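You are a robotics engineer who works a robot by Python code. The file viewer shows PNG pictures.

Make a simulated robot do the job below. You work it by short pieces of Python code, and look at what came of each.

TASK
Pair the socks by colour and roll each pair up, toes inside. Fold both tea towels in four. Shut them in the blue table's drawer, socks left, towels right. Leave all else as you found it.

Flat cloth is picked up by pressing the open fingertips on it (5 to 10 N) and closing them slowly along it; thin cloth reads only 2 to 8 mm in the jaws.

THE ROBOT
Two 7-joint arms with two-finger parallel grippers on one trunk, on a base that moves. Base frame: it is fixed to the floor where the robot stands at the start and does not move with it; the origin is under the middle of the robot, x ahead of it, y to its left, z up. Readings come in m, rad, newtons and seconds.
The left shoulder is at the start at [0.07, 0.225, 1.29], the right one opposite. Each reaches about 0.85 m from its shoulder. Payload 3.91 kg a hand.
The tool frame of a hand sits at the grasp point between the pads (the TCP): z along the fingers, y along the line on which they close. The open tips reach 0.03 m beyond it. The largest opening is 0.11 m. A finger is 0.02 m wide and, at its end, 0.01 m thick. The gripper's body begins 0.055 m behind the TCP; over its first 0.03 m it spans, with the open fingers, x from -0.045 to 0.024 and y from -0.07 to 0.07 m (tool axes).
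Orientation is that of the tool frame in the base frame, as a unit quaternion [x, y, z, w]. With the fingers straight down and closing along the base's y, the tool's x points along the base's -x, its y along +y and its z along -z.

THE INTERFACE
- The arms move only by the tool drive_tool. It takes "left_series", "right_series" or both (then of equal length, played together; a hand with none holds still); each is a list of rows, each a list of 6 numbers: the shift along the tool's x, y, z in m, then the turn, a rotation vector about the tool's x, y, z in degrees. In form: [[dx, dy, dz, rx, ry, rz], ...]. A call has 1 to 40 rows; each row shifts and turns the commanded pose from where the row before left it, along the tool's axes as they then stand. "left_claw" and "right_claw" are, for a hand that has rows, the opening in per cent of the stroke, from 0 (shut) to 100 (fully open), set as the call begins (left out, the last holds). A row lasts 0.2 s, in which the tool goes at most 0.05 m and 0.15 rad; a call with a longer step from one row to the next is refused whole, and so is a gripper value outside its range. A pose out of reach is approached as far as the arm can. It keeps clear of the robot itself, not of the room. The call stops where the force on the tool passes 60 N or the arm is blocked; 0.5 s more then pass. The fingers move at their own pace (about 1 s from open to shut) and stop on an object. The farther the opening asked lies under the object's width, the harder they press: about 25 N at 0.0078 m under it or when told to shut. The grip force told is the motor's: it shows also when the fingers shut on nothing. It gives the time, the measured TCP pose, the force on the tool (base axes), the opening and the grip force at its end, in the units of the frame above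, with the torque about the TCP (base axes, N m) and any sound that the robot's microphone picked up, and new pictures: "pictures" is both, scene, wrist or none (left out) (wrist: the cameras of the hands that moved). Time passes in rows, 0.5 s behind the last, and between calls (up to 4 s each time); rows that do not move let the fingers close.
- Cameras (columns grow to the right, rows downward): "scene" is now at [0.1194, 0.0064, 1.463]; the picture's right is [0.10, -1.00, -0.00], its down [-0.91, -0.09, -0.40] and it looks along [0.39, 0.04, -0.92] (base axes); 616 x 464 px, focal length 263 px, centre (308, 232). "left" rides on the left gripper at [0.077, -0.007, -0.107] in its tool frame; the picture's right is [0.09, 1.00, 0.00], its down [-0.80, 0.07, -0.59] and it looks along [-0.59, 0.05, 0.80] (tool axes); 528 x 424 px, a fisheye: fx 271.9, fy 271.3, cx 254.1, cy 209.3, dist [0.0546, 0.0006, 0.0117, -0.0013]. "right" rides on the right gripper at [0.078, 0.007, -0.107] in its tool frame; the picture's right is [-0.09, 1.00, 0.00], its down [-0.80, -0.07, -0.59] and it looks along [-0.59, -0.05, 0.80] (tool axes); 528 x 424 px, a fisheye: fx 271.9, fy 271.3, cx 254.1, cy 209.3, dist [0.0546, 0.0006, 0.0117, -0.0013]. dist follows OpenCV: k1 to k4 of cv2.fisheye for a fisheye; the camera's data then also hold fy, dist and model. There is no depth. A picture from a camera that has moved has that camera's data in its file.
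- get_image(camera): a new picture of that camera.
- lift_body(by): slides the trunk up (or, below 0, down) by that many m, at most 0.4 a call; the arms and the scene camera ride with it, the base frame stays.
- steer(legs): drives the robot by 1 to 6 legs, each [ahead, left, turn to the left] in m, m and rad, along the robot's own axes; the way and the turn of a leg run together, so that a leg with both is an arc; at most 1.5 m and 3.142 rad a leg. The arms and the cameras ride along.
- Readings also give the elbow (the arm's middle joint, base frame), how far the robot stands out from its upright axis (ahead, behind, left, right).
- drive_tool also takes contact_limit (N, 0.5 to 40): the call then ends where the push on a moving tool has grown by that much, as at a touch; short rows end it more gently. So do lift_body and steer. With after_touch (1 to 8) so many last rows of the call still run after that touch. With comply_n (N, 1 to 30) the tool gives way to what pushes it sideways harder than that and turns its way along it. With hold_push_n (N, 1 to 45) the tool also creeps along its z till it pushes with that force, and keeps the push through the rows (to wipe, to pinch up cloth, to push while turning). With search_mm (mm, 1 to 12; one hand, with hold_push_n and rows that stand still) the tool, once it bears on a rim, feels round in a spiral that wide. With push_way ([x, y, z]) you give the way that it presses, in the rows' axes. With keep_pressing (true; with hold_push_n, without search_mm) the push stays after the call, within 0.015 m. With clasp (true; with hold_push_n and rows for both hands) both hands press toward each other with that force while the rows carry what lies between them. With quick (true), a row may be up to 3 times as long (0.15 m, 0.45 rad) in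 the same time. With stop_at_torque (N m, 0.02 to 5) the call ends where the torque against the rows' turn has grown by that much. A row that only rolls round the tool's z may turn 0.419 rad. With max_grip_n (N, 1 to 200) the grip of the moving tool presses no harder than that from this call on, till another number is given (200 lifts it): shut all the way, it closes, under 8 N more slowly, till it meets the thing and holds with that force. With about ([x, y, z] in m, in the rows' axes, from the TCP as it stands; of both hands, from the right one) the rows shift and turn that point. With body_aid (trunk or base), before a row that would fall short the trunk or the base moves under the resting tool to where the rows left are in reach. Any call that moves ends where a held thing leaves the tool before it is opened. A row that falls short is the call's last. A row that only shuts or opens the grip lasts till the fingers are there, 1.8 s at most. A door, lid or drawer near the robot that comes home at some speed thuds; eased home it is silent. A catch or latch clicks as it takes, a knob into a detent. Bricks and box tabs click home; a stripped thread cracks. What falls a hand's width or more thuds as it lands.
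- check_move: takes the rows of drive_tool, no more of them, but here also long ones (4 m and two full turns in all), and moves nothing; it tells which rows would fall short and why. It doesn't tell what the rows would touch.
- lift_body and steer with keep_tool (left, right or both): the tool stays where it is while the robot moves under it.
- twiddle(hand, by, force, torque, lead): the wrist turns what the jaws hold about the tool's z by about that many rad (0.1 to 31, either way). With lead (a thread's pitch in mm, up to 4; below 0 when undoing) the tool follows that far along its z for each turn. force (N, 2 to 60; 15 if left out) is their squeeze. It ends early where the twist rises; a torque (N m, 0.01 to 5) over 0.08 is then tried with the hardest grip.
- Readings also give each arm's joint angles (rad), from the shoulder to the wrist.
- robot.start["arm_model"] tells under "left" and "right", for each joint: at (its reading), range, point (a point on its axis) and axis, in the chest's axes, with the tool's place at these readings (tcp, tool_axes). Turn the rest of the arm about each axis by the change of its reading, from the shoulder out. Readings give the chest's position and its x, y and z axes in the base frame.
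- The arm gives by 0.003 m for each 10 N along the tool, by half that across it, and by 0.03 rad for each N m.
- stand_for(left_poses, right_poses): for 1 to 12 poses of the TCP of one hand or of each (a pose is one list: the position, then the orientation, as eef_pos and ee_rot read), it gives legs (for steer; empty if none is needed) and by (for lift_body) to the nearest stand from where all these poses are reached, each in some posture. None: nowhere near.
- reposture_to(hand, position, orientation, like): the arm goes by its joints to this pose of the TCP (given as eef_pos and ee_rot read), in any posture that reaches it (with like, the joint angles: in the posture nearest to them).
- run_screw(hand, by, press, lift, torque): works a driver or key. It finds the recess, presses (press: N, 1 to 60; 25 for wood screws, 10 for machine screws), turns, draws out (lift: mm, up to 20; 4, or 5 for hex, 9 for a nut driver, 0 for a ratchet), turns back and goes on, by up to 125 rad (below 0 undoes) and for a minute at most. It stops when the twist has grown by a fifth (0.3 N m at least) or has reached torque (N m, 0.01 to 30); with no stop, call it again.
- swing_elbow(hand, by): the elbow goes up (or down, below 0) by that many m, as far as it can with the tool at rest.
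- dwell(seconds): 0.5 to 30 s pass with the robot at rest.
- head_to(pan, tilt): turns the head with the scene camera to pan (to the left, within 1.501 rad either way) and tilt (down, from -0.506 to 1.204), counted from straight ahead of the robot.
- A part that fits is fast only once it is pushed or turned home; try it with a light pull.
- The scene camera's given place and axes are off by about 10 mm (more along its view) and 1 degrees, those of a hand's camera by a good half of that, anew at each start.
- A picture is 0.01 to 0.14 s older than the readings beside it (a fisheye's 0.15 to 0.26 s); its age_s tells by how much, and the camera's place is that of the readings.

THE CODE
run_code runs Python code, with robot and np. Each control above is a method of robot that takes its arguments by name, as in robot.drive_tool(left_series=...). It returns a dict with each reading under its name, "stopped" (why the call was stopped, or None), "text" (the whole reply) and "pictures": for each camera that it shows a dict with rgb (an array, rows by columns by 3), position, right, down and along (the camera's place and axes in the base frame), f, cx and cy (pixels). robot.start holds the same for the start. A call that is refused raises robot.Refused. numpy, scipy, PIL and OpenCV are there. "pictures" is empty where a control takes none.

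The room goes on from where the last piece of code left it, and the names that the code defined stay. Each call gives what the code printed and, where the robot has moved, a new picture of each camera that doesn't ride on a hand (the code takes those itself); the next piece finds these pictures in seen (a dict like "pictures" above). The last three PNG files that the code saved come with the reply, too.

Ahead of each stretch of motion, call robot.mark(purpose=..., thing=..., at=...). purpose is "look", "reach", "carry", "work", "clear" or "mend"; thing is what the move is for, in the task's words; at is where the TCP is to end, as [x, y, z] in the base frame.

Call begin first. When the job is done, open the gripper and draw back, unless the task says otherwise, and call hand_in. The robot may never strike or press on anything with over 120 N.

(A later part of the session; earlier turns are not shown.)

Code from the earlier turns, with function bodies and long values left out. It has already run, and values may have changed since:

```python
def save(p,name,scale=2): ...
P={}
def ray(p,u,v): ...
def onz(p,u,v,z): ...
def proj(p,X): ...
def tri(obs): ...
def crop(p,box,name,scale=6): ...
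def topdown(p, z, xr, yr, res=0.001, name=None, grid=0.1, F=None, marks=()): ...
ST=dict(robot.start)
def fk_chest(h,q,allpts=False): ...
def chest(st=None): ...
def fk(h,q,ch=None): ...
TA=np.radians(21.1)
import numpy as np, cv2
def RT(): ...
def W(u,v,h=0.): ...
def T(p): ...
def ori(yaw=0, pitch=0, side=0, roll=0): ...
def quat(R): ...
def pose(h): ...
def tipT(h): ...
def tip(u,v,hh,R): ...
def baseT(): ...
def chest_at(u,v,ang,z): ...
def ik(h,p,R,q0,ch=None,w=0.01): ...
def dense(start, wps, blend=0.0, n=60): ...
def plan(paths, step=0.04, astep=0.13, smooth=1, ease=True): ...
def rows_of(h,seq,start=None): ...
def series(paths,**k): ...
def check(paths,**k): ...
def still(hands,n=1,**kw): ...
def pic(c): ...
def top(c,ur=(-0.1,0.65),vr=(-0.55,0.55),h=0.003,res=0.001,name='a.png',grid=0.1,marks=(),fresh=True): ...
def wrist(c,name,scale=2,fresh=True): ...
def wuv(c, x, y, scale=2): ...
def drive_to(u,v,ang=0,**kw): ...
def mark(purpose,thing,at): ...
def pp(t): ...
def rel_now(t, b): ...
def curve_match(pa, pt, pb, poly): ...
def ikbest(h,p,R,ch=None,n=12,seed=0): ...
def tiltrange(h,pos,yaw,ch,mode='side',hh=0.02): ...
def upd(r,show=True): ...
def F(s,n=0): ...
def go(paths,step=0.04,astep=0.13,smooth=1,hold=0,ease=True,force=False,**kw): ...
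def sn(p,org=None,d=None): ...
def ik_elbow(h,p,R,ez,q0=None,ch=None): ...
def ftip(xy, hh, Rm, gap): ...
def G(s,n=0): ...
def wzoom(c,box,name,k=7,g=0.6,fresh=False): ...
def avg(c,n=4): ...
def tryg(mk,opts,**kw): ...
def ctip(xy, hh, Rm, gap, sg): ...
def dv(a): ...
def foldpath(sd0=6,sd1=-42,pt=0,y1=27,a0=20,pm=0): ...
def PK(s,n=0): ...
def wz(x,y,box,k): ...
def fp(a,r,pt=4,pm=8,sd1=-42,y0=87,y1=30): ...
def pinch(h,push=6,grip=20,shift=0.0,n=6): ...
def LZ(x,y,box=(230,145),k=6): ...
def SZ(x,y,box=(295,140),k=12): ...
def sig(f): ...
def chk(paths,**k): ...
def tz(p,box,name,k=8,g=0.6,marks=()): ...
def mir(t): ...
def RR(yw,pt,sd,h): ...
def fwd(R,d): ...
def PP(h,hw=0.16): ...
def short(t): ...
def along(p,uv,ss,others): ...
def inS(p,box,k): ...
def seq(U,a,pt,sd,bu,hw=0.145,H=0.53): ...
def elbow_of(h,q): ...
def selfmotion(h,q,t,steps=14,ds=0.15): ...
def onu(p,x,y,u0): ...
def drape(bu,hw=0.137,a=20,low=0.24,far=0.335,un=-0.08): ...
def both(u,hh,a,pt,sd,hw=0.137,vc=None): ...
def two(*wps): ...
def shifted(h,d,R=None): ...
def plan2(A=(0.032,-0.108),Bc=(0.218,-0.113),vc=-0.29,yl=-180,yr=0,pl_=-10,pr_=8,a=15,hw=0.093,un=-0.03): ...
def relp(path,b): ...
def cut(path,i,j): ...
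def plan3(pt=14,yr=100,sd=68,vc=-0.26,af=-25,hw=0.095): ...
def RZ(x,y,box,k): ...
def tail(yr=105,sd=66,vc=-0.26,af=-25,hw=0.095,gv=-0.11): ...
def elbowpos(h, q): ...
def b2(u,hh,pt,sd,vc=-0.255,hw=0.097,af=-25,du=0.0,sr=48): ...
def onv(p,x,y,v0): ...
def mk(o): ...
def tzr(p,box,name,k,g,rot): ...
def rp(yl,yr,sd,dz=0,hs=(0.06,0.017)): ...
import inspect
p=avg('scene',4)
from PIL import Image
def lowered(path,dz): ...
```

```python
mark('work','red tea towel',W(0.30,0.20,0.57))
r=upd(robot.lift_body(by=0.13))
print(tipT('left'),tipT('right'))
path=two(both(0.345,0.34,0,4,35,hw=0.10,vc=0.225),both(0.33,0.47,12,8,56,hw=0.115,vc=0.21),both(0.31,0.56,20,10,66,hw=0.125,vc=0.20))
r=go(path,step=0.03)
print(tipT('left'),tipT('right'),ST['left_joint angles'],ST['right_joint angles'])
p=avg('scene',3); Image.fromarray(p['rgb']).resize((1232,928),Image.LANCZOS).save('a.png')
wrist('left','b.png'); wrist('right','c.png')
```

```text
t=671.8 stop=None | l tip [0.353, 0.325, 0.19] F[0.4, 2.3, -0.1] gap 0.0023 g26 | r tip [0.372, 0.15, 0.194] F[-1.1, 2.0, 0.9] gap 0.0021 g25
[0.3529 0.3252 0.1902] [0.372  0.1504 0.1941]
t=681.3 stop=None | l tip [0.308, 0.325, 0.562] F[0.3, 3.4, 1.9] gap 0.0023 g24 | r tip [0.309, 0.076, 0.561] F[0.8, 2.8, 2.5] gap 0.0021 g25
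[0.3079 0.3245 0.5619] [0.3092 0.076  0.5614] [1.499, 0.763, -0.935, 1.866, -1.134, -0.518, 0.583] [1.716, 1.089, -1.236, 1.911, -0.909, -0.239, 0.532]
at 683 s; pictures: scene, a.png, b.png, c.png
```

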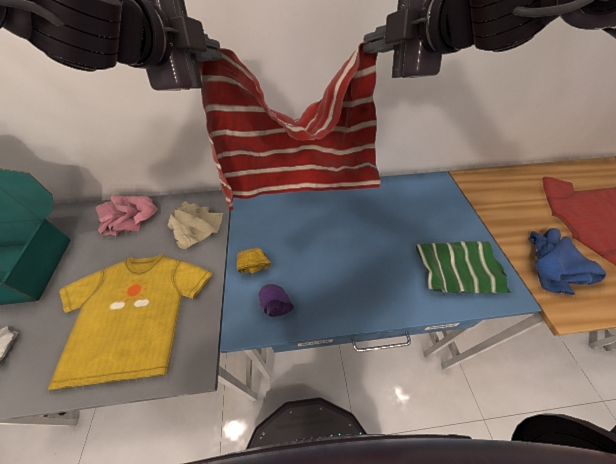

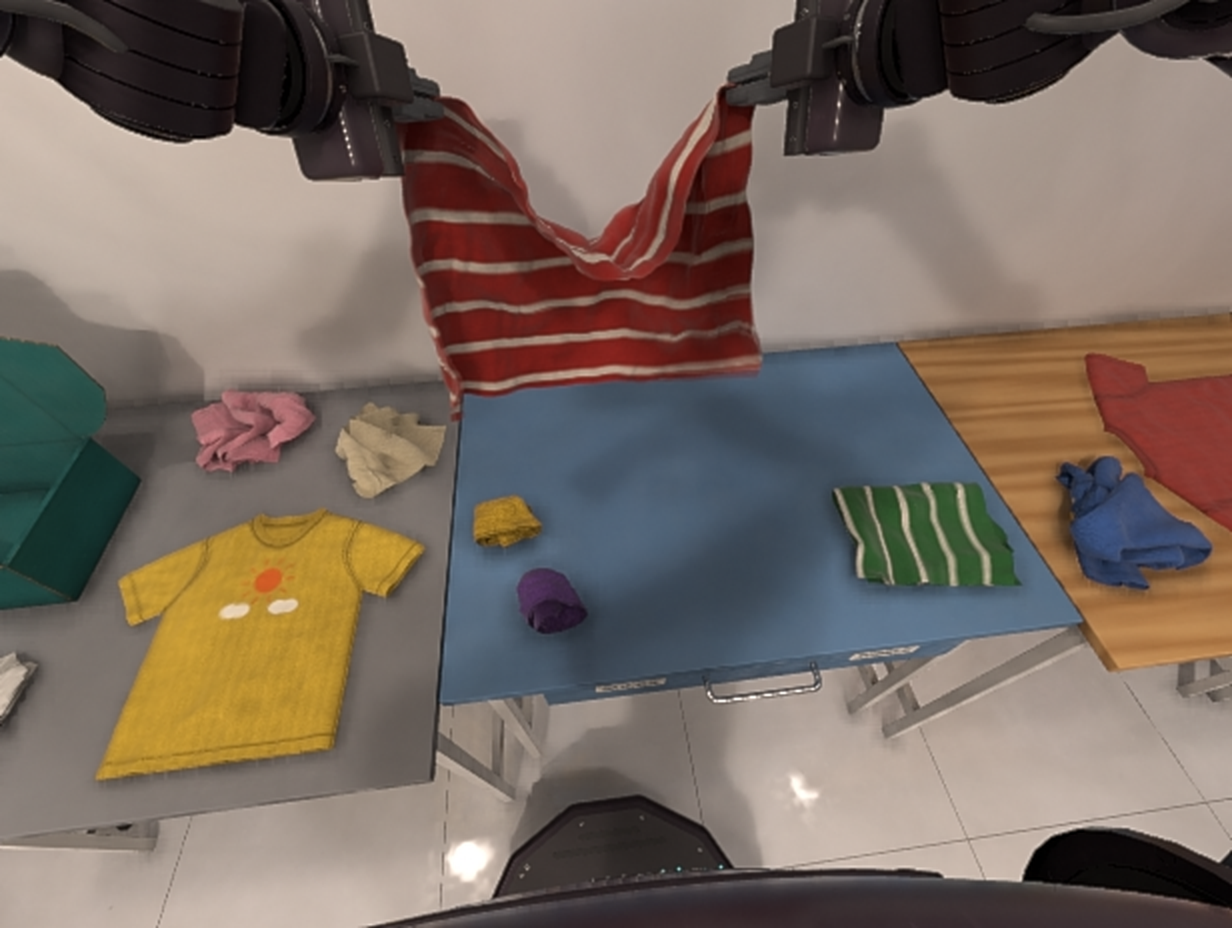

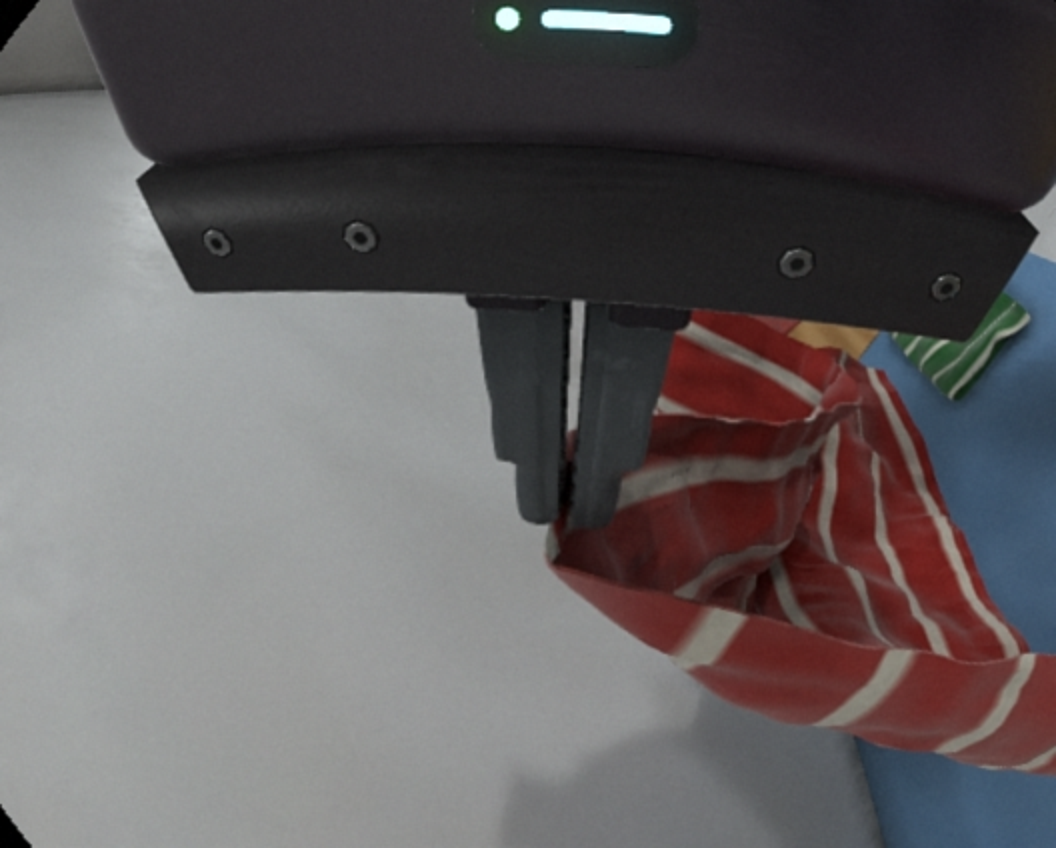

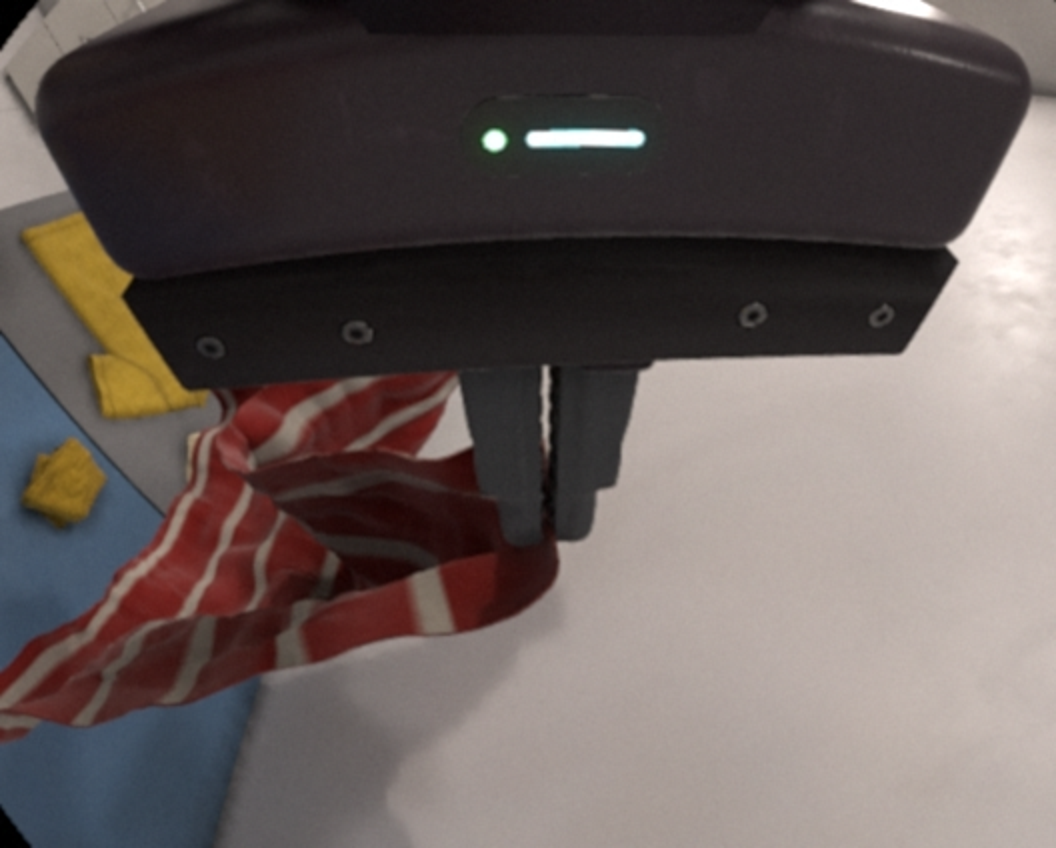

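```python
p=P['scene']
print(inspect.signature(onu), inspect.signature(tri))
for uu in (0.28,0.32,0.36):
    print(uu,[np.round(onu(p,x/2,y/2,uu),3).tolist() for x,y in [(760,372),(457,417),(462,392),(600,245),(610,280),(445,100),(725,90)]])
crop(p,(180,20,420,220),'a.png',5)
```

```text
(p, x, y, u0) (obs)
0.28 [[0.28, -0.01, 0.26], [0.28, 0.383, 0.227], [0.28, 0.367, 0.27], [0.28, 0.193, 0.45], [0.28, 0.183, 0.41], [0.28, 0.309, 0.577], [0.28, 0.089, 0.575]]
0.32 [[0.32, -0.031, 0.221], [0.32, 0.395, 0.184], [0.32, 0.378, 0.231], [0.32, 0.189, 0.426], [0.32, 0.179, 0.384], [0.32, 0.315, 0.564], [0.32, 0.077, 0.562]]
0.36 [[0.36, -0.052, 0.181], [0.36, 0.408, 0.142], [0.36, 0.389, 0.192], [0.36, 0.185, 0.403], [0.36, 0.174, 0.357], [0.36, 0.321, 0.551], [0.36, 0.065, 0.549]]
at 683 s; pictures: a.png
```

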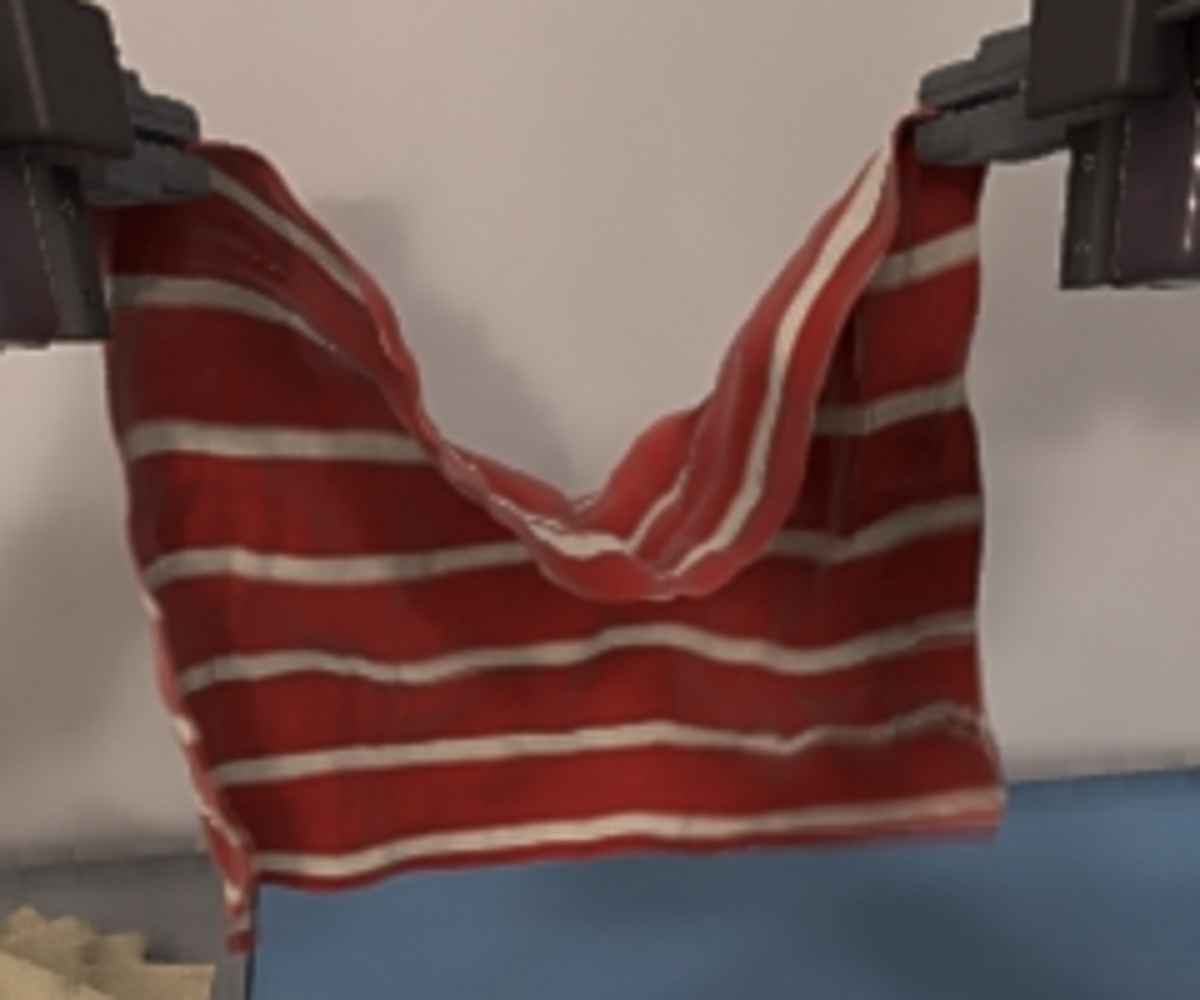

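```python
print(ST['stands out'], ST["left joints allow a turn about the tool's z of"], ST["right joints allow a turn about the tool's z of"])
am=robot.start['arm_model']
for j in am['left']['joints'] if 'joints' in am['left'] else am['left']: print(j)
top('scene',ur=(-0.2,0.65),vr=(-0.6,0.6),h=0.012,name='a.png')
```

```text
[0.65, 0.26, 0.5, 0.56] [3.84, -2.618] [2.618, -3.665]
at
range
point
axis
slides
tcp
tool_axes
at 683 s; pictures: a.png
```

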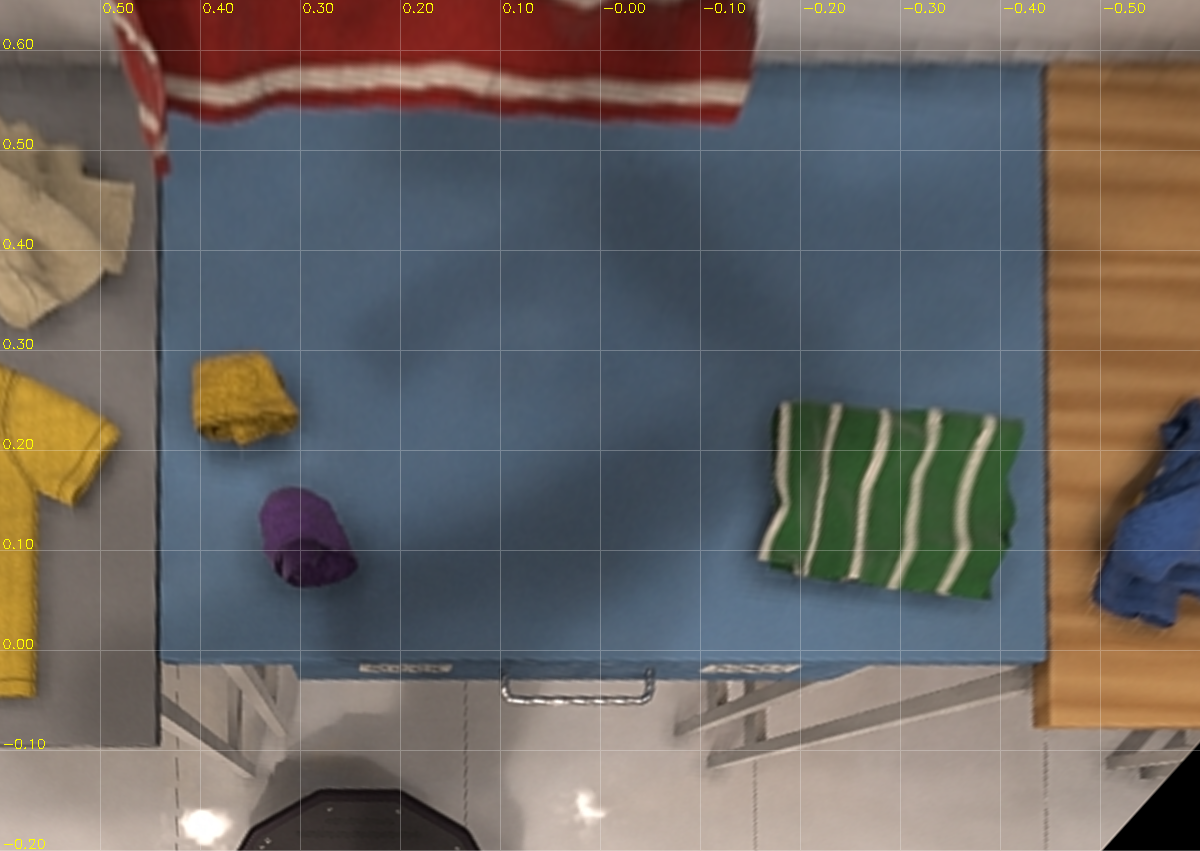

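```python
import time
def sp(f,hh,phi,O,aL=35,aR=15,sL=50,sR=55,pL=0,pR=0,span=0.43,s0=0.02,fR=None,hR=None):
    ph=np.radians(phi); F=np.array([np.cos(ph),np.sin(ph)]); S=np.array([np.sin(ph),-np.cos(ph)]); O=np.array(O)
    a=O+F*f+S*s0; b=O+F*(f if fR is None else fR)+S*(s0+span)
    return {'left':tip(a[0],a[1],hh,ori(-90-aL+phi,pL,sL)),'right':tip(b[0],b[1],hh if hR is None else hR,ori(90+aR+phi,pR,-sR))}
def foldpath(phi,O,aL,aR,sL,sR,pL=0,pR=0):
    k=dict(aL=aL,aR=aR,sL=sL,sR=sR,pL=pL,pR=pR)
    return two(sp(0.0,0.40,phi,O,**k),sp(0.09,0.28,phi,O,**k),sp(0.18,0.19,phi,O,**k),sp(0.08,0.14,phi,O,**k),sp(0.015,0.026,phi,O,**{**k,'sL':min(sL,48),'sR':min(sR,50),'pL':0,'pR':0}))
t0=time.time()
res=[]
for phi,O in [(55,(-0.02,0.075)),(65,(-0.03,0.055))]:
  for beta in (35,50,65):
    for vb in (-0.24,-0.31,-0.38):
      for dz in (0,0.12):
        out=[]
        for h,opts in (('left',[(35,50),(55,50),(35,35),(60,35)]),('right',[(30,50),(10,55),(0,60)])):
            ok=[]
            for a,s in opts:
                pa=foldpath(phi,O,a,a,s,s)
                pa=lowered(relp({h:pa[h]},(-0.32,vb,beta)),-dz)
                t=chk(pa,step=0.06,astep=0.25)
                ok.append(int('every' in t))
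            out.append(ok)
        print(phi,beta,vb,dz,out)
  if time.time()-t0>200: break
print(time.time()-t0)
```

```text
55 35 -0.24 0 [[1, 1, 1, 1], [1, 1, 1]]
55 35 -0.24 0.12 [[1, 1, 1, 1], [1, 1, 1]]
55 35 -0.31 0 [[1, 1, 1, 1], [1, 1, 1]]
55 35 -0.31 0.12 [[1, 1, 1, 1], [1, 1, 1]]
55 35 -0.38 0 [[1, 1, 1, 1], [0, 1, 1]]
55 35 -0.38 0.12 [[1, 1, 1, 1], [1, 1, 1]]
55 50 -0.24 0 [[1, 1, 1, 1], [1, 1, 1]]
55 50 -0.24 0.12 [[1, 1, 1, 1], [1, 1, 1]]
55 50 -0.31 0 [[1, 1, 1, 1], [1, 1, 1]]
55 50 -0.31 0.12 [[1, 1, 1, 1], [1, 1, 1]]
55 50 -0.38 0 [[1, 1, 1, 1], [1, 1, 1]]
55 50 -0.38 0.12 [[1, 1, 1, 1], [1, 1, 1]]
55 65 -0.24 0 [[1, 1, 1, 1], [1, 1, 1]]
55 65 -0.24 0.12 [[1, 1, 1, 1], [1, 1, 1]]
55 65 -0.31 0 [[1, 1, 1, 1], [1, 1, 1]]
55 65 -0.31 0.12 [[1, 1, 1, 1], [1, 1, 1]]
55 65 -0.38 0 [[1, 1, 1, 1], [1, 1, 1]]
55 65 -0.38 0.12 [[1, 1, 1, 1], [1, 1, 1]]
65 35 -0.24 0 [[1, 1, 1, 1], [0, 1, 1]]
65 35 -0.24 0.12 [[1, 1, 1, 1], [1, 1, 1]]
65 35 -0.31 0 [[1, 1, 1, 1], [0, 1, 1]]
65 35 -0.31 0.12 [[1, 1, 1, 1], [0, 1, 1]]
65 35 -0.38 0 [[1, 1, 1, 1], [0, 0, 1]]
65 35 -0.38 0.12 [[1, 1, 1, 1], [0, 1, 1]]
65 50 -0.24 0 [[1, 1, 1, 1], [1, 1, 1]]
65 50 -0.24 0.12 [[1, 1, 1, 1], [1, 1, 1]]
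65 50 -0.31 0 [[1, 1, 1, 1], [1, 1, 1]]
65 50 -0.31 0.12 [[1, 1, 1, 1], [1, 1, 1]]
65 50 -0.38 0 [[1, 1, 1, 1], [0, 1, 1]]
65 50 -0.38 0.12 [[1, 1, 1, 1], [1, 1, 1]]
65 65 -0.24 0 [[1, 1, 1, 1], [1, 1, 1]]
65 65 -0.24 0.12 [[1, 1, 1, 1], [1, 1, 1]]
65 65 -0.31 0 [[1, 1, 1, 1], [1, 1, 1]]
65 65 -0.31 0.12 [[1, 1, 1, 1], [1, 1, 1]]
65 65 -0.38 0 [[1, 1, 1, 1], [1, 1, 1]]
65 65 -0.38 0.12 [[1, 1, 1, 1], [1, 1, 1]]
25.13732647895813
at 683 s; pictures: scene
```

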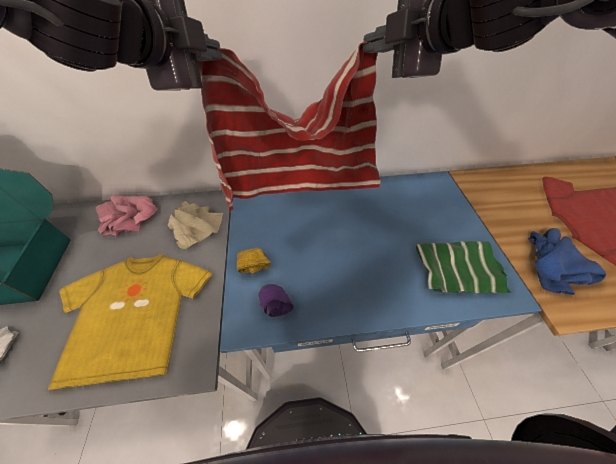

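```python
t0=time.time()
for phi,O in [(75,(-0.035,0.02)),(85,(-0.035,0.0))]:
  for beta in (50,62,75):
    for vb in (-0.18,-0.25,-0.32):
      for dz in (0,0.12):
        out=[]
        for h,opts in (('left',[(35,50),(55,50),(35,35)]),('right',[(30,50),(15,52),(0,60)])):
            ok=[]
            for a,s in opts:
                pa=foldpath(phi,O,a,a,s,s)
                pa=lowered(relp({h:pa[h]},(-0.32,vb,beta)),-dz)
                t=chk(pa,step=0.06,astep=0.25)
                ok.append(int('every' in t))
            out.append(ok)
        print(phi,beta,vb,dz,out)
print(time.time()-t0)
```

```text
75 50 -0.18 0 [[0, 0, 0], [0, 1, 1]]
75 50 -0.18 0.12 [[0, 1, 1], [1, 1, 1]]
75 50 -0.25 0 [[1, 1, 1], [0, 1, 1]]
75 50 -0.25 0.12 [[1, 1, 1], [1, 1, 1]]
75 50 -0.32 0 [[1, 1, 1], [0, 1, 1]]
75 50 -0.32 0.12 [[1, 1, 1], [0, 1, 1]]
75 62 -0.18 0 [[0, 0, 0], [1, 1, 1]]
75 62 -0.18 0.12 [[0, 1, 0], [0, 1, 1]]
75 62 -0.25 0 [[1, 1, 1], [1, 1, 1]]
75 62 -0.25 0.12 [[1, 1, 1], [0, 1, 1]]
75 62 -0.32 0 [[1, 1, 1], [0, 1, 1]]
75 62 -0.32 0.12 [[1, 1, 1], [1, 1, 1]]
75 75 -0.18 0 [[0, 0, 0], [1, 1, 1]]
75 75 -0.18 0.12 [[0, 1, 0], [1, 1, 1]]
75 75 -0.25 0 [[0, 1, 1], [1, 1, 1]]
75 75 -0.25 0.12 [[1, 1, 1], [1, 1, 1]]
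75 75 -0.32 0 [[1, 1, 1], [1, 1, 1]]
75 75 -0.32 0.12 [[1, 1, 1], [1, 1, 1]]
85 50 -0.18 0 [[0, 0, 0], [0, 0, 1]]
85 50 -0.18 0.12 [[0, 0, 0], [0, 1, 1]]
85 50 -0.25 0 [[0, 1, 1], [0, 0, 1]]
85 50 -0.25 0.12 [[0, 1, 1], [0, 1, 1]]
85 50 -0.32 0 [[1, 1, 1], [0, 0, 0]]
85 50 -0.32 0.12 [[1, 1, 1], [0, 0, 1]]
85 62 -0.18 0 [[0, 0, 0], [0, 1, 1]]
85 62 -0.18 0.12 [[0, 0, 0], [0, 0, 1]]
85 62 -0.25 0 [[0, 1, 1], [0, 1, 1]]
85 62 -0.25 0.12 [[0, 1, 1], [0, 1, 1]]
85 62 -0.32 0 [[1, 1, 1], [0, 0, 1]]
85 62 -0.32 0.12 [[1, 1, 1], [0, 1, 1]]
85 75 -0.18 0 [[0, 0, 0], [0, 1, 1]]
85 75 -0.18 0.12 [[0, 0, 0], [1, 1, 1]]
85 75 -0.25 0 [[0, 1, 0], [0, 1, 1]]
85 75 -0.25 0.12 [[0, 1, 0], [0, 1, 1]]
85 75 -0.32 0 [[1, 1, 1], [0, 1, 1]]
85 75 -0.32 0.12 [[1, 1, 1], [0, 0, 1]]
45.58756947517395
at 683 s; pictures: scene
```

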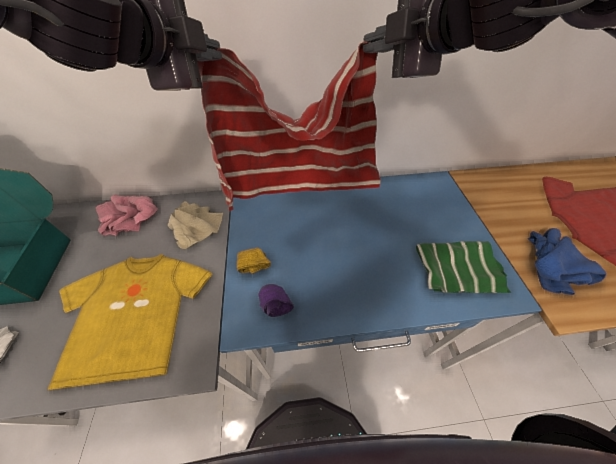

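```python
def foldpath2(phi,O,span=0.43,aRx=10,aRl=28,aL=45):
    k=dict(aL=aL,span=span)
    return two(sp(0.0,0.46,phi,O,aR=20,sL=55,sR=60,**k),sp(0.0,0.38,phi,O,aR=20,sL=52,sR=58,**k),sp(0.09,0.28,phi,O,aR=15,sL=52,sR=58,**k),sp(0.19,0.19,phi,O,aR=aRx,sL=52,sR=58,**k),sp(0.08,0.14,phi,O,aR=20,sL=50,sR=54,**k),sp(0.015,0.026,phi,O,aR=aRl,sL=48,sR=50,**k))
now={h:pose(h) for h in ('left','right')}
for ub,vb,beta in [(-0.32,-0.27,55),(-0.32,-0.29,60),(-0.32,-0.31,60),(-0.31,-0.27,62),(-0.32,-0.29,68)]:
    for span in (0.43,0.45):
        pa=relp(foldpath2(80,(-0.04,0.01),span),(ub,vb,beta))
        print(ub,vb,beta,span,short(chk(pa,step=0.05,astep=0.2))[:260])
```

```text
-0.32 -0.27 55 0.43 left hand would fall short: row 8 (row 8: the arm would meet the robot's body; short by 0.038 m and 0.035 rad) | right hand would fall short: row 19, 20 (row 19: the arm is stretched; short by 0.022 m and 0.035 rad; the last pose is in reach with the trunk mov
-0.32 -0.27 55 0.45 left hand would fall short: row 8 (row 8: the arm would meet the robot's body; short by 0.027 m and 0.017 rad) | right hand would fall short: row 18, 19, 20 (row 18: the arm is stretched; short by 0.028 m and 0.035 rad; the last pose is in reach with the trunk
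-0.32 -0.29 60 0.43 right hand would fall short: row 20, 21 (row 20: joint 4 at its end (1 is at the shoulder); short by 0.011 m and 0.017 rad; the last pose is in reach with the trunk moved by -0.15 m; with body_aid the robot looks for a place from which the rows are in reach)
-0.32 -0.29 60 0.45 right hand would fall short: row 19, 20, 21 (row 19: the arm is stretched; short by 0.012 m and 0.017 rad; the last pose is in reach with the trunk moved by -0.2 m; with body_aid the robot looks for a place from which the rows are in reach)
-0.32 -0.31 60 0.43 right hand would fall short: row 20, 21 (row 20: the arm is stretched; short by 0.025 m and 0.035 rad; the last pose is in reach with the trunk moved by -0.15 m; with body_aid the robot looks for a place from which the rows are in reach)
-0.32 -0.31 60 0.45 right hand would fall short: row 19, 20, 21 (row 19: joint 4 at its end (1 is at the shoulder); short by 0.032 m and 0.035 rad; the last pose is in reach with the trunk moved by -0.2 m; with body_aid the robot looks for a place from which the rows are in reach
-0.31 -0.27 62 0.43 left hand would fall short: row 9 (row 9: the arm would meet the robot's body; short by 0.037 m and 0.035 rad) | right hand would fall short: row 21 (row 21: joint 4 at its end (1 is at the shoulder); short by 0.005 m and 0.0 rad; the last pose is in reach wit
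-0.31 -0.27 62 0.45 left hand would fall short: row 9, 10 (row 9: the arm would meet the robot's body; short by 0.012 m and 0.017 rad) | right hand would fall short: row 21, 22 (row 21: the arm is stretched; short by 0.011 m and 0.017 rad; the last pose is in reach with the trunk
-0.32 -0.29 68 0.43 right hand would fall short: row 23 (row 23: the arm is stretched; short by 0.015 m and 0.017 rad; the last pose is in reach with the trunk moved by -0.15 m; with body_aid the robot looks for a place from which the rows are in reach)
-0.32 -0.29 68 0.45 right hand would fall short: row 22, 23 (row 22: joint 4 at its end (1 is at the shoulder); short by 0.026 m and 0.035 rad; the last pose is in reach with the trunk moved by -0.05 m; with body_aid the robot looks for a place from which the rows are in reach)
at 683 s; pictures: scene
```

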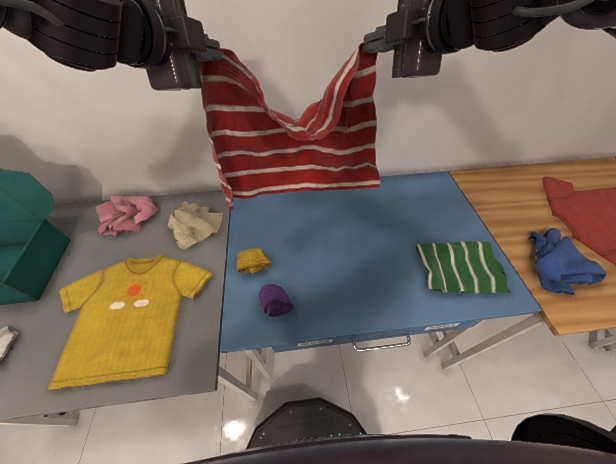

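```python
for phi,O in [(74,(-0.04,0.025)),(77,(-0.045,0.02))]:
  for ub,vb,beta in [(-0.315,-0.27,58),(-0.315,-0.28,64)]:
    for dz in (0,0.1):
      for span in (0.43,0.45):
        pa=lowered(relp(foldpath2(phi,O,span),(ub,vb,beta)),-dz)
        print(phi,ub,vb,beta,dz,span,short(chk(pa,step=0.05,astep=0.2))[:130])
```

```text
74 -0.315 -0.27 58 0 0.43 every row is in reach
74 -0.315 -0.27 58 0 0.45 every row is in reach
74 -0.315 -0.27 58 0.1 0.43 every row is in reach
74 -0.315 -0.27 58 0.1 0.45 every row is in reach
74 -0.315 -0.28 64 0 0.43 every row is in reach
74 -0.315 -0.28 64 0 0.45 every row is in reach
74 -0.315 -0.28 64 0.1 0.43 every row is in reach
74 -0.315 -0.28 64 0.1 0.45 every row is in reach
77 -0.315 -0.27 58 0 0.43 every row is in reach
77 -0.315 -0.27 58 0 0.45 right hand would fall short: row 21 (row 21: the arm is stretched; short by 0.024 m and 0.017 rad; the last pose is in reach with 
77 -0.315 -0.27 58 0.1 0.43 every row is in reach
77 -0.315 -0.27 58 0.1 0.45 every row is in reach
77 -0.315 -0.28 64 0 0.43 every row is in reach
77 -0.315 -0.28 64 0 0.45 right hand would fall short: row 22 (row 22: the arm is stretched; short by 0.01 m and 0.017 rad; the last pose is in reach with t
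77 -0.315 -0.28 64 0.1 0.43 every row is in reach
77 -0.315 -0.28 64 0.1 0.45 every row is in reach
at 683 s; pictures: scene
```

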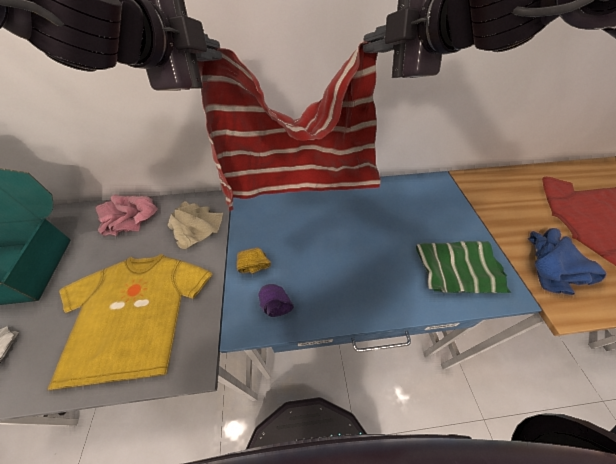

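```python
import dis
dis.dis(drive_to)
print(TA)
```

```text
112           RESUME                   0

113           LOAD_GLOBAL              0 (ST)
              LOAD_CONST               1 ('robot x, y, heading')
              BINARY_SUBSCR
              UNPACK_SEQUENCE          3
              STORE_FAST_STORE_FAST   69 (x, y)
              STORE_FAST               6 (a)
              LOAD_GLOBAL              3 (W + NULL)
              LOAD_FAST_LOAD_FAST      1 (u, v)
              CALL                     2
              STORE_FAST_LOAD_FAST   119 (p, p)
              LOAD_CONST               0 (None)
              LOAD_CONST               2 (2)
              BINARY_SLICE
              LOAD_GLOBAL              4 (np)
              LOAD_ATTR                6 (array)
              PUSH_NULL
              LOAD_FAST_LOAD_FAST     69 (x, y)
              BUILD_LIST               2
              CALL                     1
              BINARY_OP               10 (-)
              STORE_FAST               8 (d)
              LOAD_GLOBAL              8 (TA)
              LOAD_GLOBAL              4 (np)
              LOAD_ATTR               10 (radians)
              PUSH_NULL
              LOAD_FAST                2 (ang)
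              CALL                     1
              BINARY_OP                0 (+)
              LOAD_FAST                6 (a)
              BINARY_OP               10 (-)
              STORE_FAST               9 (da)

114           LOAD_GLOBAL              4 (np)
              LOAD_ATTR               12 (cos)
              PUSH_NULL
              LOAD_FAST                6 (a)
              CALL                     1
              LOAD_GLOBAL              4 (np)
              LOAD_ATTR               14 (sin)
              PUSH_NULL
              LOAD_FAST                6 (a)
              CALL                     1
              STORE_FAST_STORE_FAST  186 (s, c)
              LOAD_GLOBAL              4 (np)
              LOAD_ATTR                6 (array)
              PUSH_NULL
              LOAD_FAST_LOAD_FAST    168 (c, d)
              LOAD_CONST               3 (0)
              BINARY_SUBSCR
              BINARY_OP                5 (*)
              LOAD_FAST_LOAD_FAST    184 (s, d)
              LOAD_CONST               4 (1)
              BINARY_SUBSCR
              BINARY_OP                5 (*)
              BINARY_OP                0 (+)
              LOAD_FAST               11 (s)
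              UNARY_NEGATIVE
              LOAD_FAST                8 (d)
              LOAD_CONST               3 (0)
              BINARY_SUBSCR
              BINARY_OP                5 (*)
              LOAD_FAST_LOAD_FAST    168 (c, d)
              LOAD_CONST               4 (1)
              BINARY_SUBSCR
              BINARY_OP                5 (*)
              BINARY_OP                0 (+)
              BUILD_LIST               2
              CALL                     1
              STORE_FAST              12 (dl)

115           LOAD_GLOBAL             17 (abs + NULL)
              LOAD_FAST                9 (da)
              CALL                     1
              LOAD_CONST               5 (0.001)
              COMPARE_OP             148 (bool(>))
              POP_JUMP_IF_FALSE      149 (to L1)

116           LOAD_GLOBAL              4 (np)
              LOAD_ATTR                6 (array)
              PUSH_NULL
              LOAD_GLOBAL              4 (np)
              LOAD_ATTR               14 (sin)
              PUSH_NULL
              LOAD_FAST                9 (da)
              CALL                     1
              LOAD_CONST               4 (1)
              LOAD_GLOBAL              4 (np)
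              LOAD_ATTR               12 (cos)
              PUSH_NULL
              LOAD_FAST                9 (da)
              CALL                     1
              BINARY_OP               10 (-)
              UNARY_NEGATIVE
              BUILD_LIST               2
              LOAD_CONST               4 (1)
              LOAD_GLOBAL              4 (np)
              LOAD_ATTR               12 (cos)
              PUSH_NULL
              LOAD_FAST                9 (da)
              CALL                     1
              BINARY_OP               10 (-)
              LOAD_GLOBAL              4 (np)
              LOAD_ATTR               14 (sin)
              PUSH_NULL
              LOAD_FAST                9 (da)
              CALL                     1
              BUILD_LIST               2
              BUILD_LIST               2
              CALL                     1
              LOAD_FAST                9 (da)
              BINARY_OP               11 (/)
              STORE_FAST              13 (A)
              LOAD_GLOBAL              4 (np)
              LOAD_ATTR               18 (linalg)
              LOAD_ATTR               21 (solve + NULL|self)
              LOAD_FAST_LOAD_FAST    220 (A, dl)
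              CALL                     2
              STORE_FAST              12 (dl)

117   L1:     LOAD_GLOBAL             23 (upd + NULL)
              LOAD_GLOBAL             24 (robot)
              LOAD_ATTR               26 (steer)
              PUSH_NULL
              LOAD_CONST               8 (())
              LOAD_CONST               6 ('legs')
              LOAD_GLOBAL             29 (float + NULL)
              LOAD_FAST               12 (dl)
              LOAD_CONST               3 (0)
              BINARY_SUBSCR
              CALL                     1
              LOAD_GLOBAL             29 (float + NULL)
              LOAD_FAST               12 (dl)
              LOAD_CONST               4 (1)
              BINARY_SUBSCR
              CALL                     1
              LOAD_GLOBAL             29 (float + NULL)
              LOAD_FAST                9 (da)
              CALL                     1
              BUILD_LIST               3
              BUILD_LIST               1
              BUILD_MAP                1
              LOAD_FAST                3 (kw)
              DICT_MERGE               1
              CALL_FUNCTION_EX         1
              CALL                     1
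              STORE_FAST              14 (r)
              LOAD_GLOBAL             31 (print + NULL)
              LOAD_CONST               7 ('base')
              LOAD_GLOBAL             33 (baseT + NULL)
              CALL                     0
              CALL                     2
              POP_TOP
              LOAD_FAST               14 (r)
              RETURN_VALUE
0.36826447217080355
at 683 s; pictures: none, as the robot has not moved
```

```python
PHI=76; O=(-0.04,0.02)
mark('carry','red tea towel',W(-0.02,0.015,0.46))
drive_to(-0.32,-0.275,60)
print(tipT('left'),tipT('right'))
pa=two(sp(0.0,0.45,PHI,O,aL=45,aR=20,sL=55,sR=60,span=0.39,s0=0.04))
print(short(chk(pa,step=0.035)))
r=go(pa,step=0.035)
r=upd(robot.head_to(pan=-0.55,tilt=0.85))
p=avg('scene',3); Image.fromarray(p['rgb']).resize((1232,928),Image.LANCZOS).save('a.png')
wrist('left','b.png'); wrist('right','c.png')
print(ST['left_joint angles'],ST['right_joint angles'])
```

```text
t=686.9 stop=None | l tip [-0.067, 0.309, 0.562] F[-1.9, 1.4, -0.5] gap 0.0023 g25 | r tip [0.148, 0.185, 0.562] F[-2.1, 2.5, 3.1] gap 0.0021 g25
    {'cut short': 'leg 1'}
base [-0.3272 -0.2841 59.9735]
[-0.0668  0.3094  0.5619] [0.1481 0.1851 0.5618]
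every row is in reach
t=691.7 stop=None | l tip [-0.0, 0.011, 0.449] F[-3.1, -0.6, 1.2] gap 0.0023 g26 | r tip [0.378, -0.083, 0.449] F[-1.7, 1.6, 1.5] gap 0.0021 g25
t=693.4 stop=None | l tip [-0.0, 0.011, 0.449] F[-3.0, -0.8, 1.3] gap 0.0023 g24 | r tip [0.378, -0.084, 0.449] F[-1.7, 1.6, 1.6] gap 0.0021 g26
[2.286, 0.099, -1.658, 2.178, -1.21, -0.394, 1.674] [1.484, 1.71, -1.257, 1.499, -0.946, 0.698, -0.517]
at 694 s; pictures: scene, a.png, b.png, c.png
```

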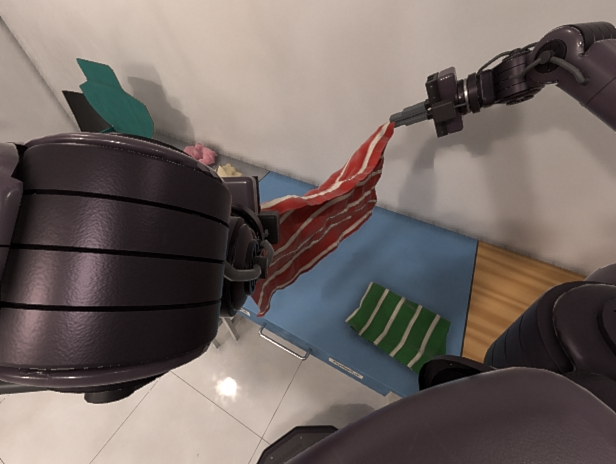

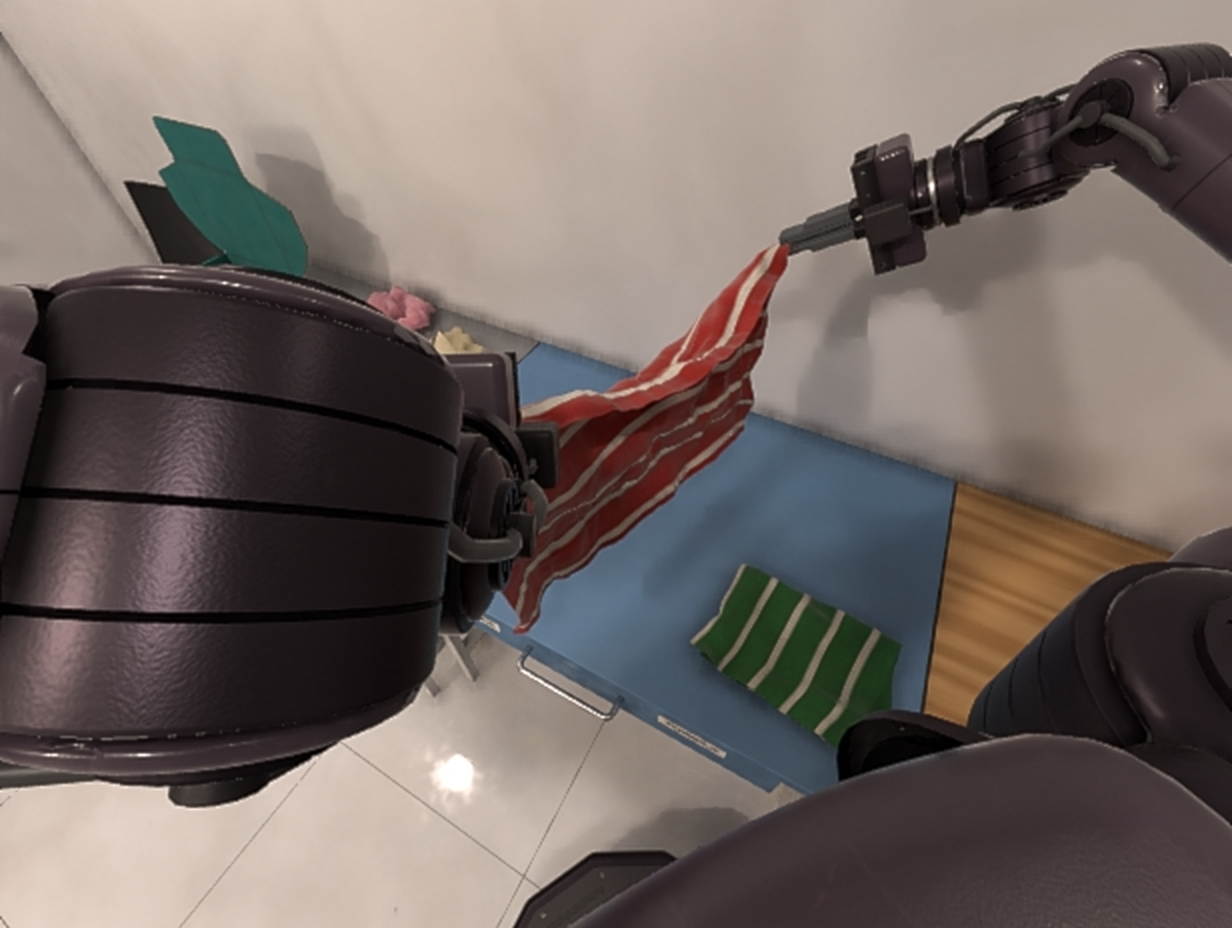

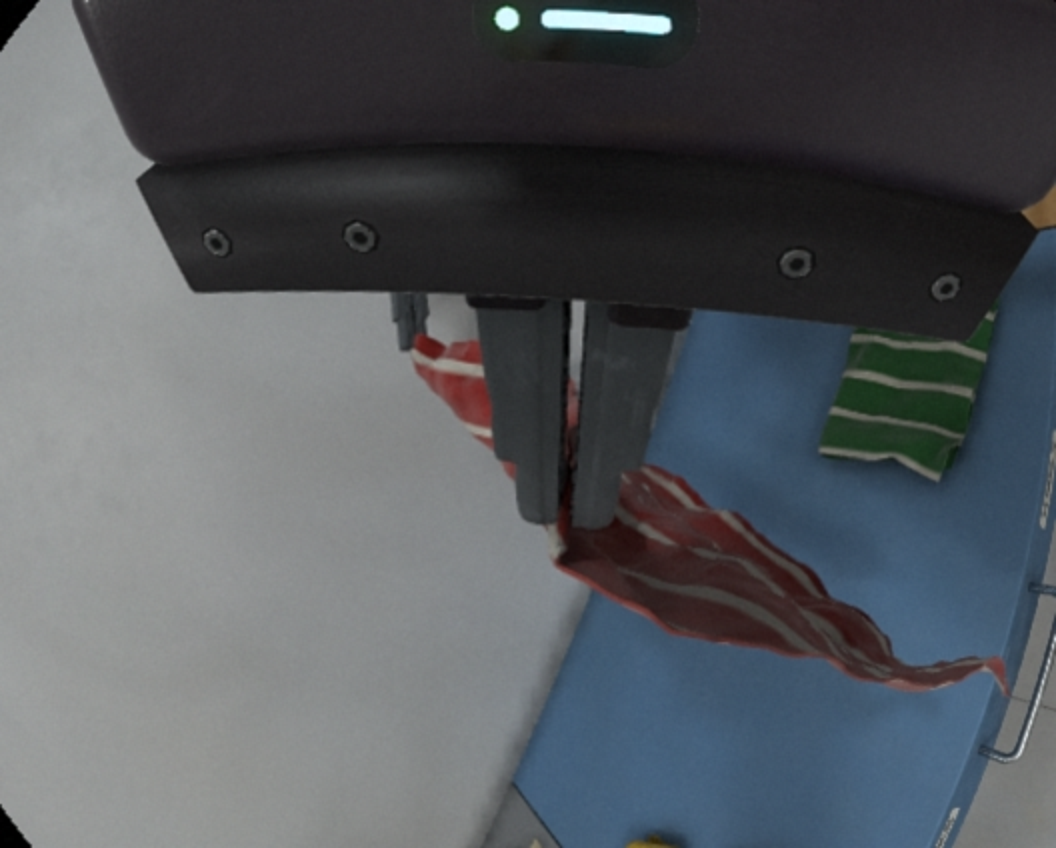

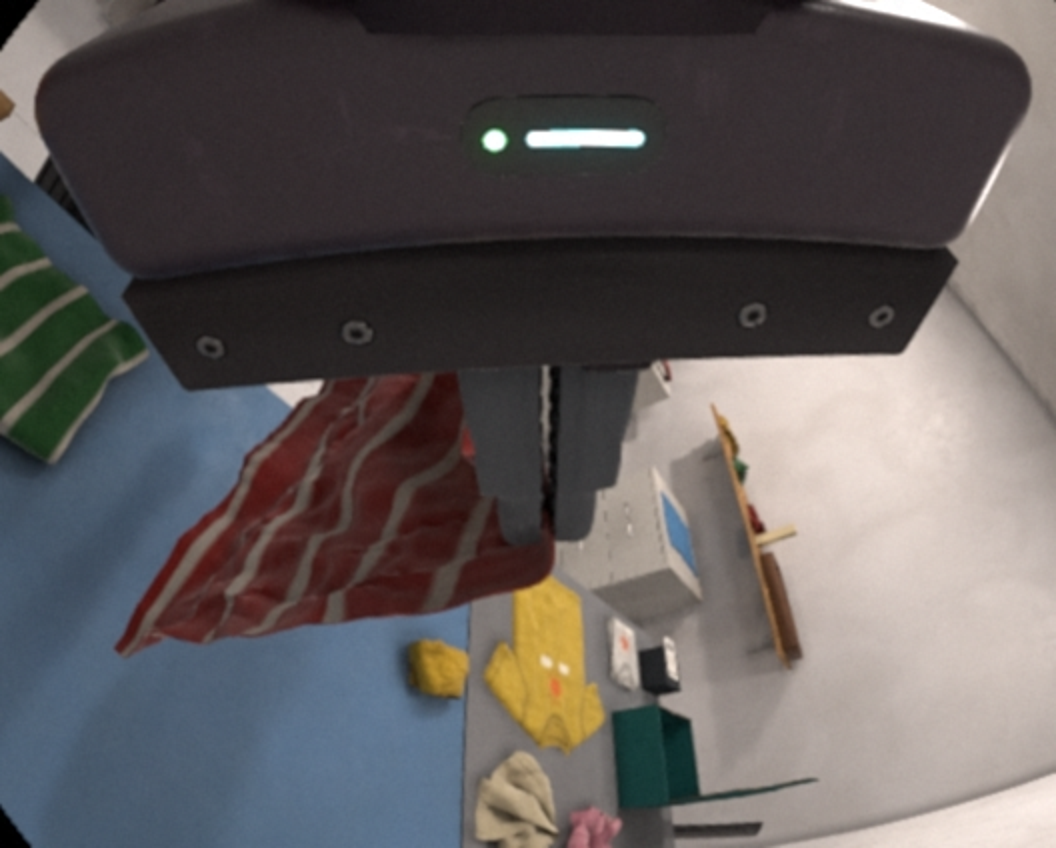

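```python
ps=P['scene']; pl=P['left']; pr=P['right']
crop(ps,(230,100,420,330),'a.png',5)
print(wuv('left',1005,690), wuv('right',120,652))
X,e=tri([(ps,520/2,632/2),(pl,*wuv('left',1005,690))]); print(T(X),e)
for c in [(750,405),(745,420),(752,395)]:
    X2,e=tri([(ps,c[0]/2,c[1]/2),(pr,*wuv('right',120,652))]); print(T(X2),e,np.linalg.norm(X-X2))
```

```text
(24.75, 78.25) (467.25, 97.25)
[-0.0491  0.021   0.1462] [array([-1.3,  1.6]), array([3.3, 1.7])]
[ 0.3986 -0.0979  0.1957] [array([0.2, 0.1]), array([-0.6, -0.3])] 0.46589339130168006
[ 0.3929 -0.0938  0.1701] [array([-0.8, -0.6]), array([2.3, 1.1])] 0.4572933770863955
[ 0.4021 -0.0995  0.2113] [array([1.1, 0.7]), array([-3.5, -1.5])] 0.47152309563108386
at 694 s; pictures: a.png
```

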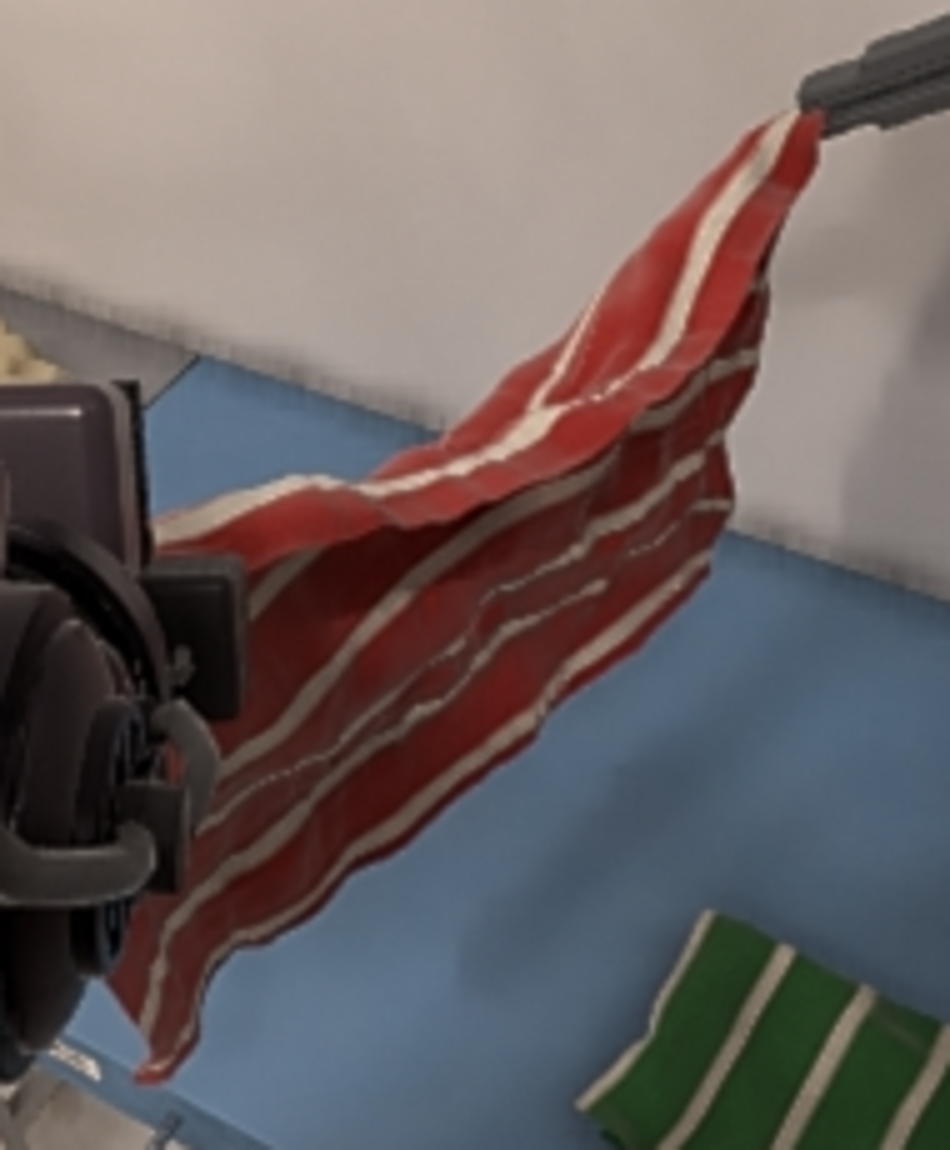

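```python
mark('work','red tea towel',W(0.03,0.18,0.18))
k=dict(span=0.44,s0=0.025)
def mk(o):
    f0,aL,aRx,sR=o
    return two(sp(f0,0.36,PHI,O,aL=aL,aR=20,sL=52,sR=sR,**k),sp(0.04,0.29,PHI,O,aL=aL,aR=18,sL=52,sR=sR,**k),sp(0.12,0.225,PHI,O,aL=aL,aR=14,sL=52,sR=sR,**k),sp(0.18,0.18,PHI,O,aL=aL,aR=aRx,sL=52,sR=sR,**k))
for o in [(-0.02,45,10,58),(-0.01,45,10,58),(-0.01,45,5,62),(0.0,50,5,62)]:
    print(o,short(chk(mk(o),step=0.025))[:200])
```

```text
(-0.02, 45, 10, 58) every row is in reach
(-0.01, 45, 10, 58) every row is in reach
(-0.01, 45, 5, 62) every row is in reach
(0.0, 50, 5, 62) every row is in reach
at 694 s; pictures: scene
```

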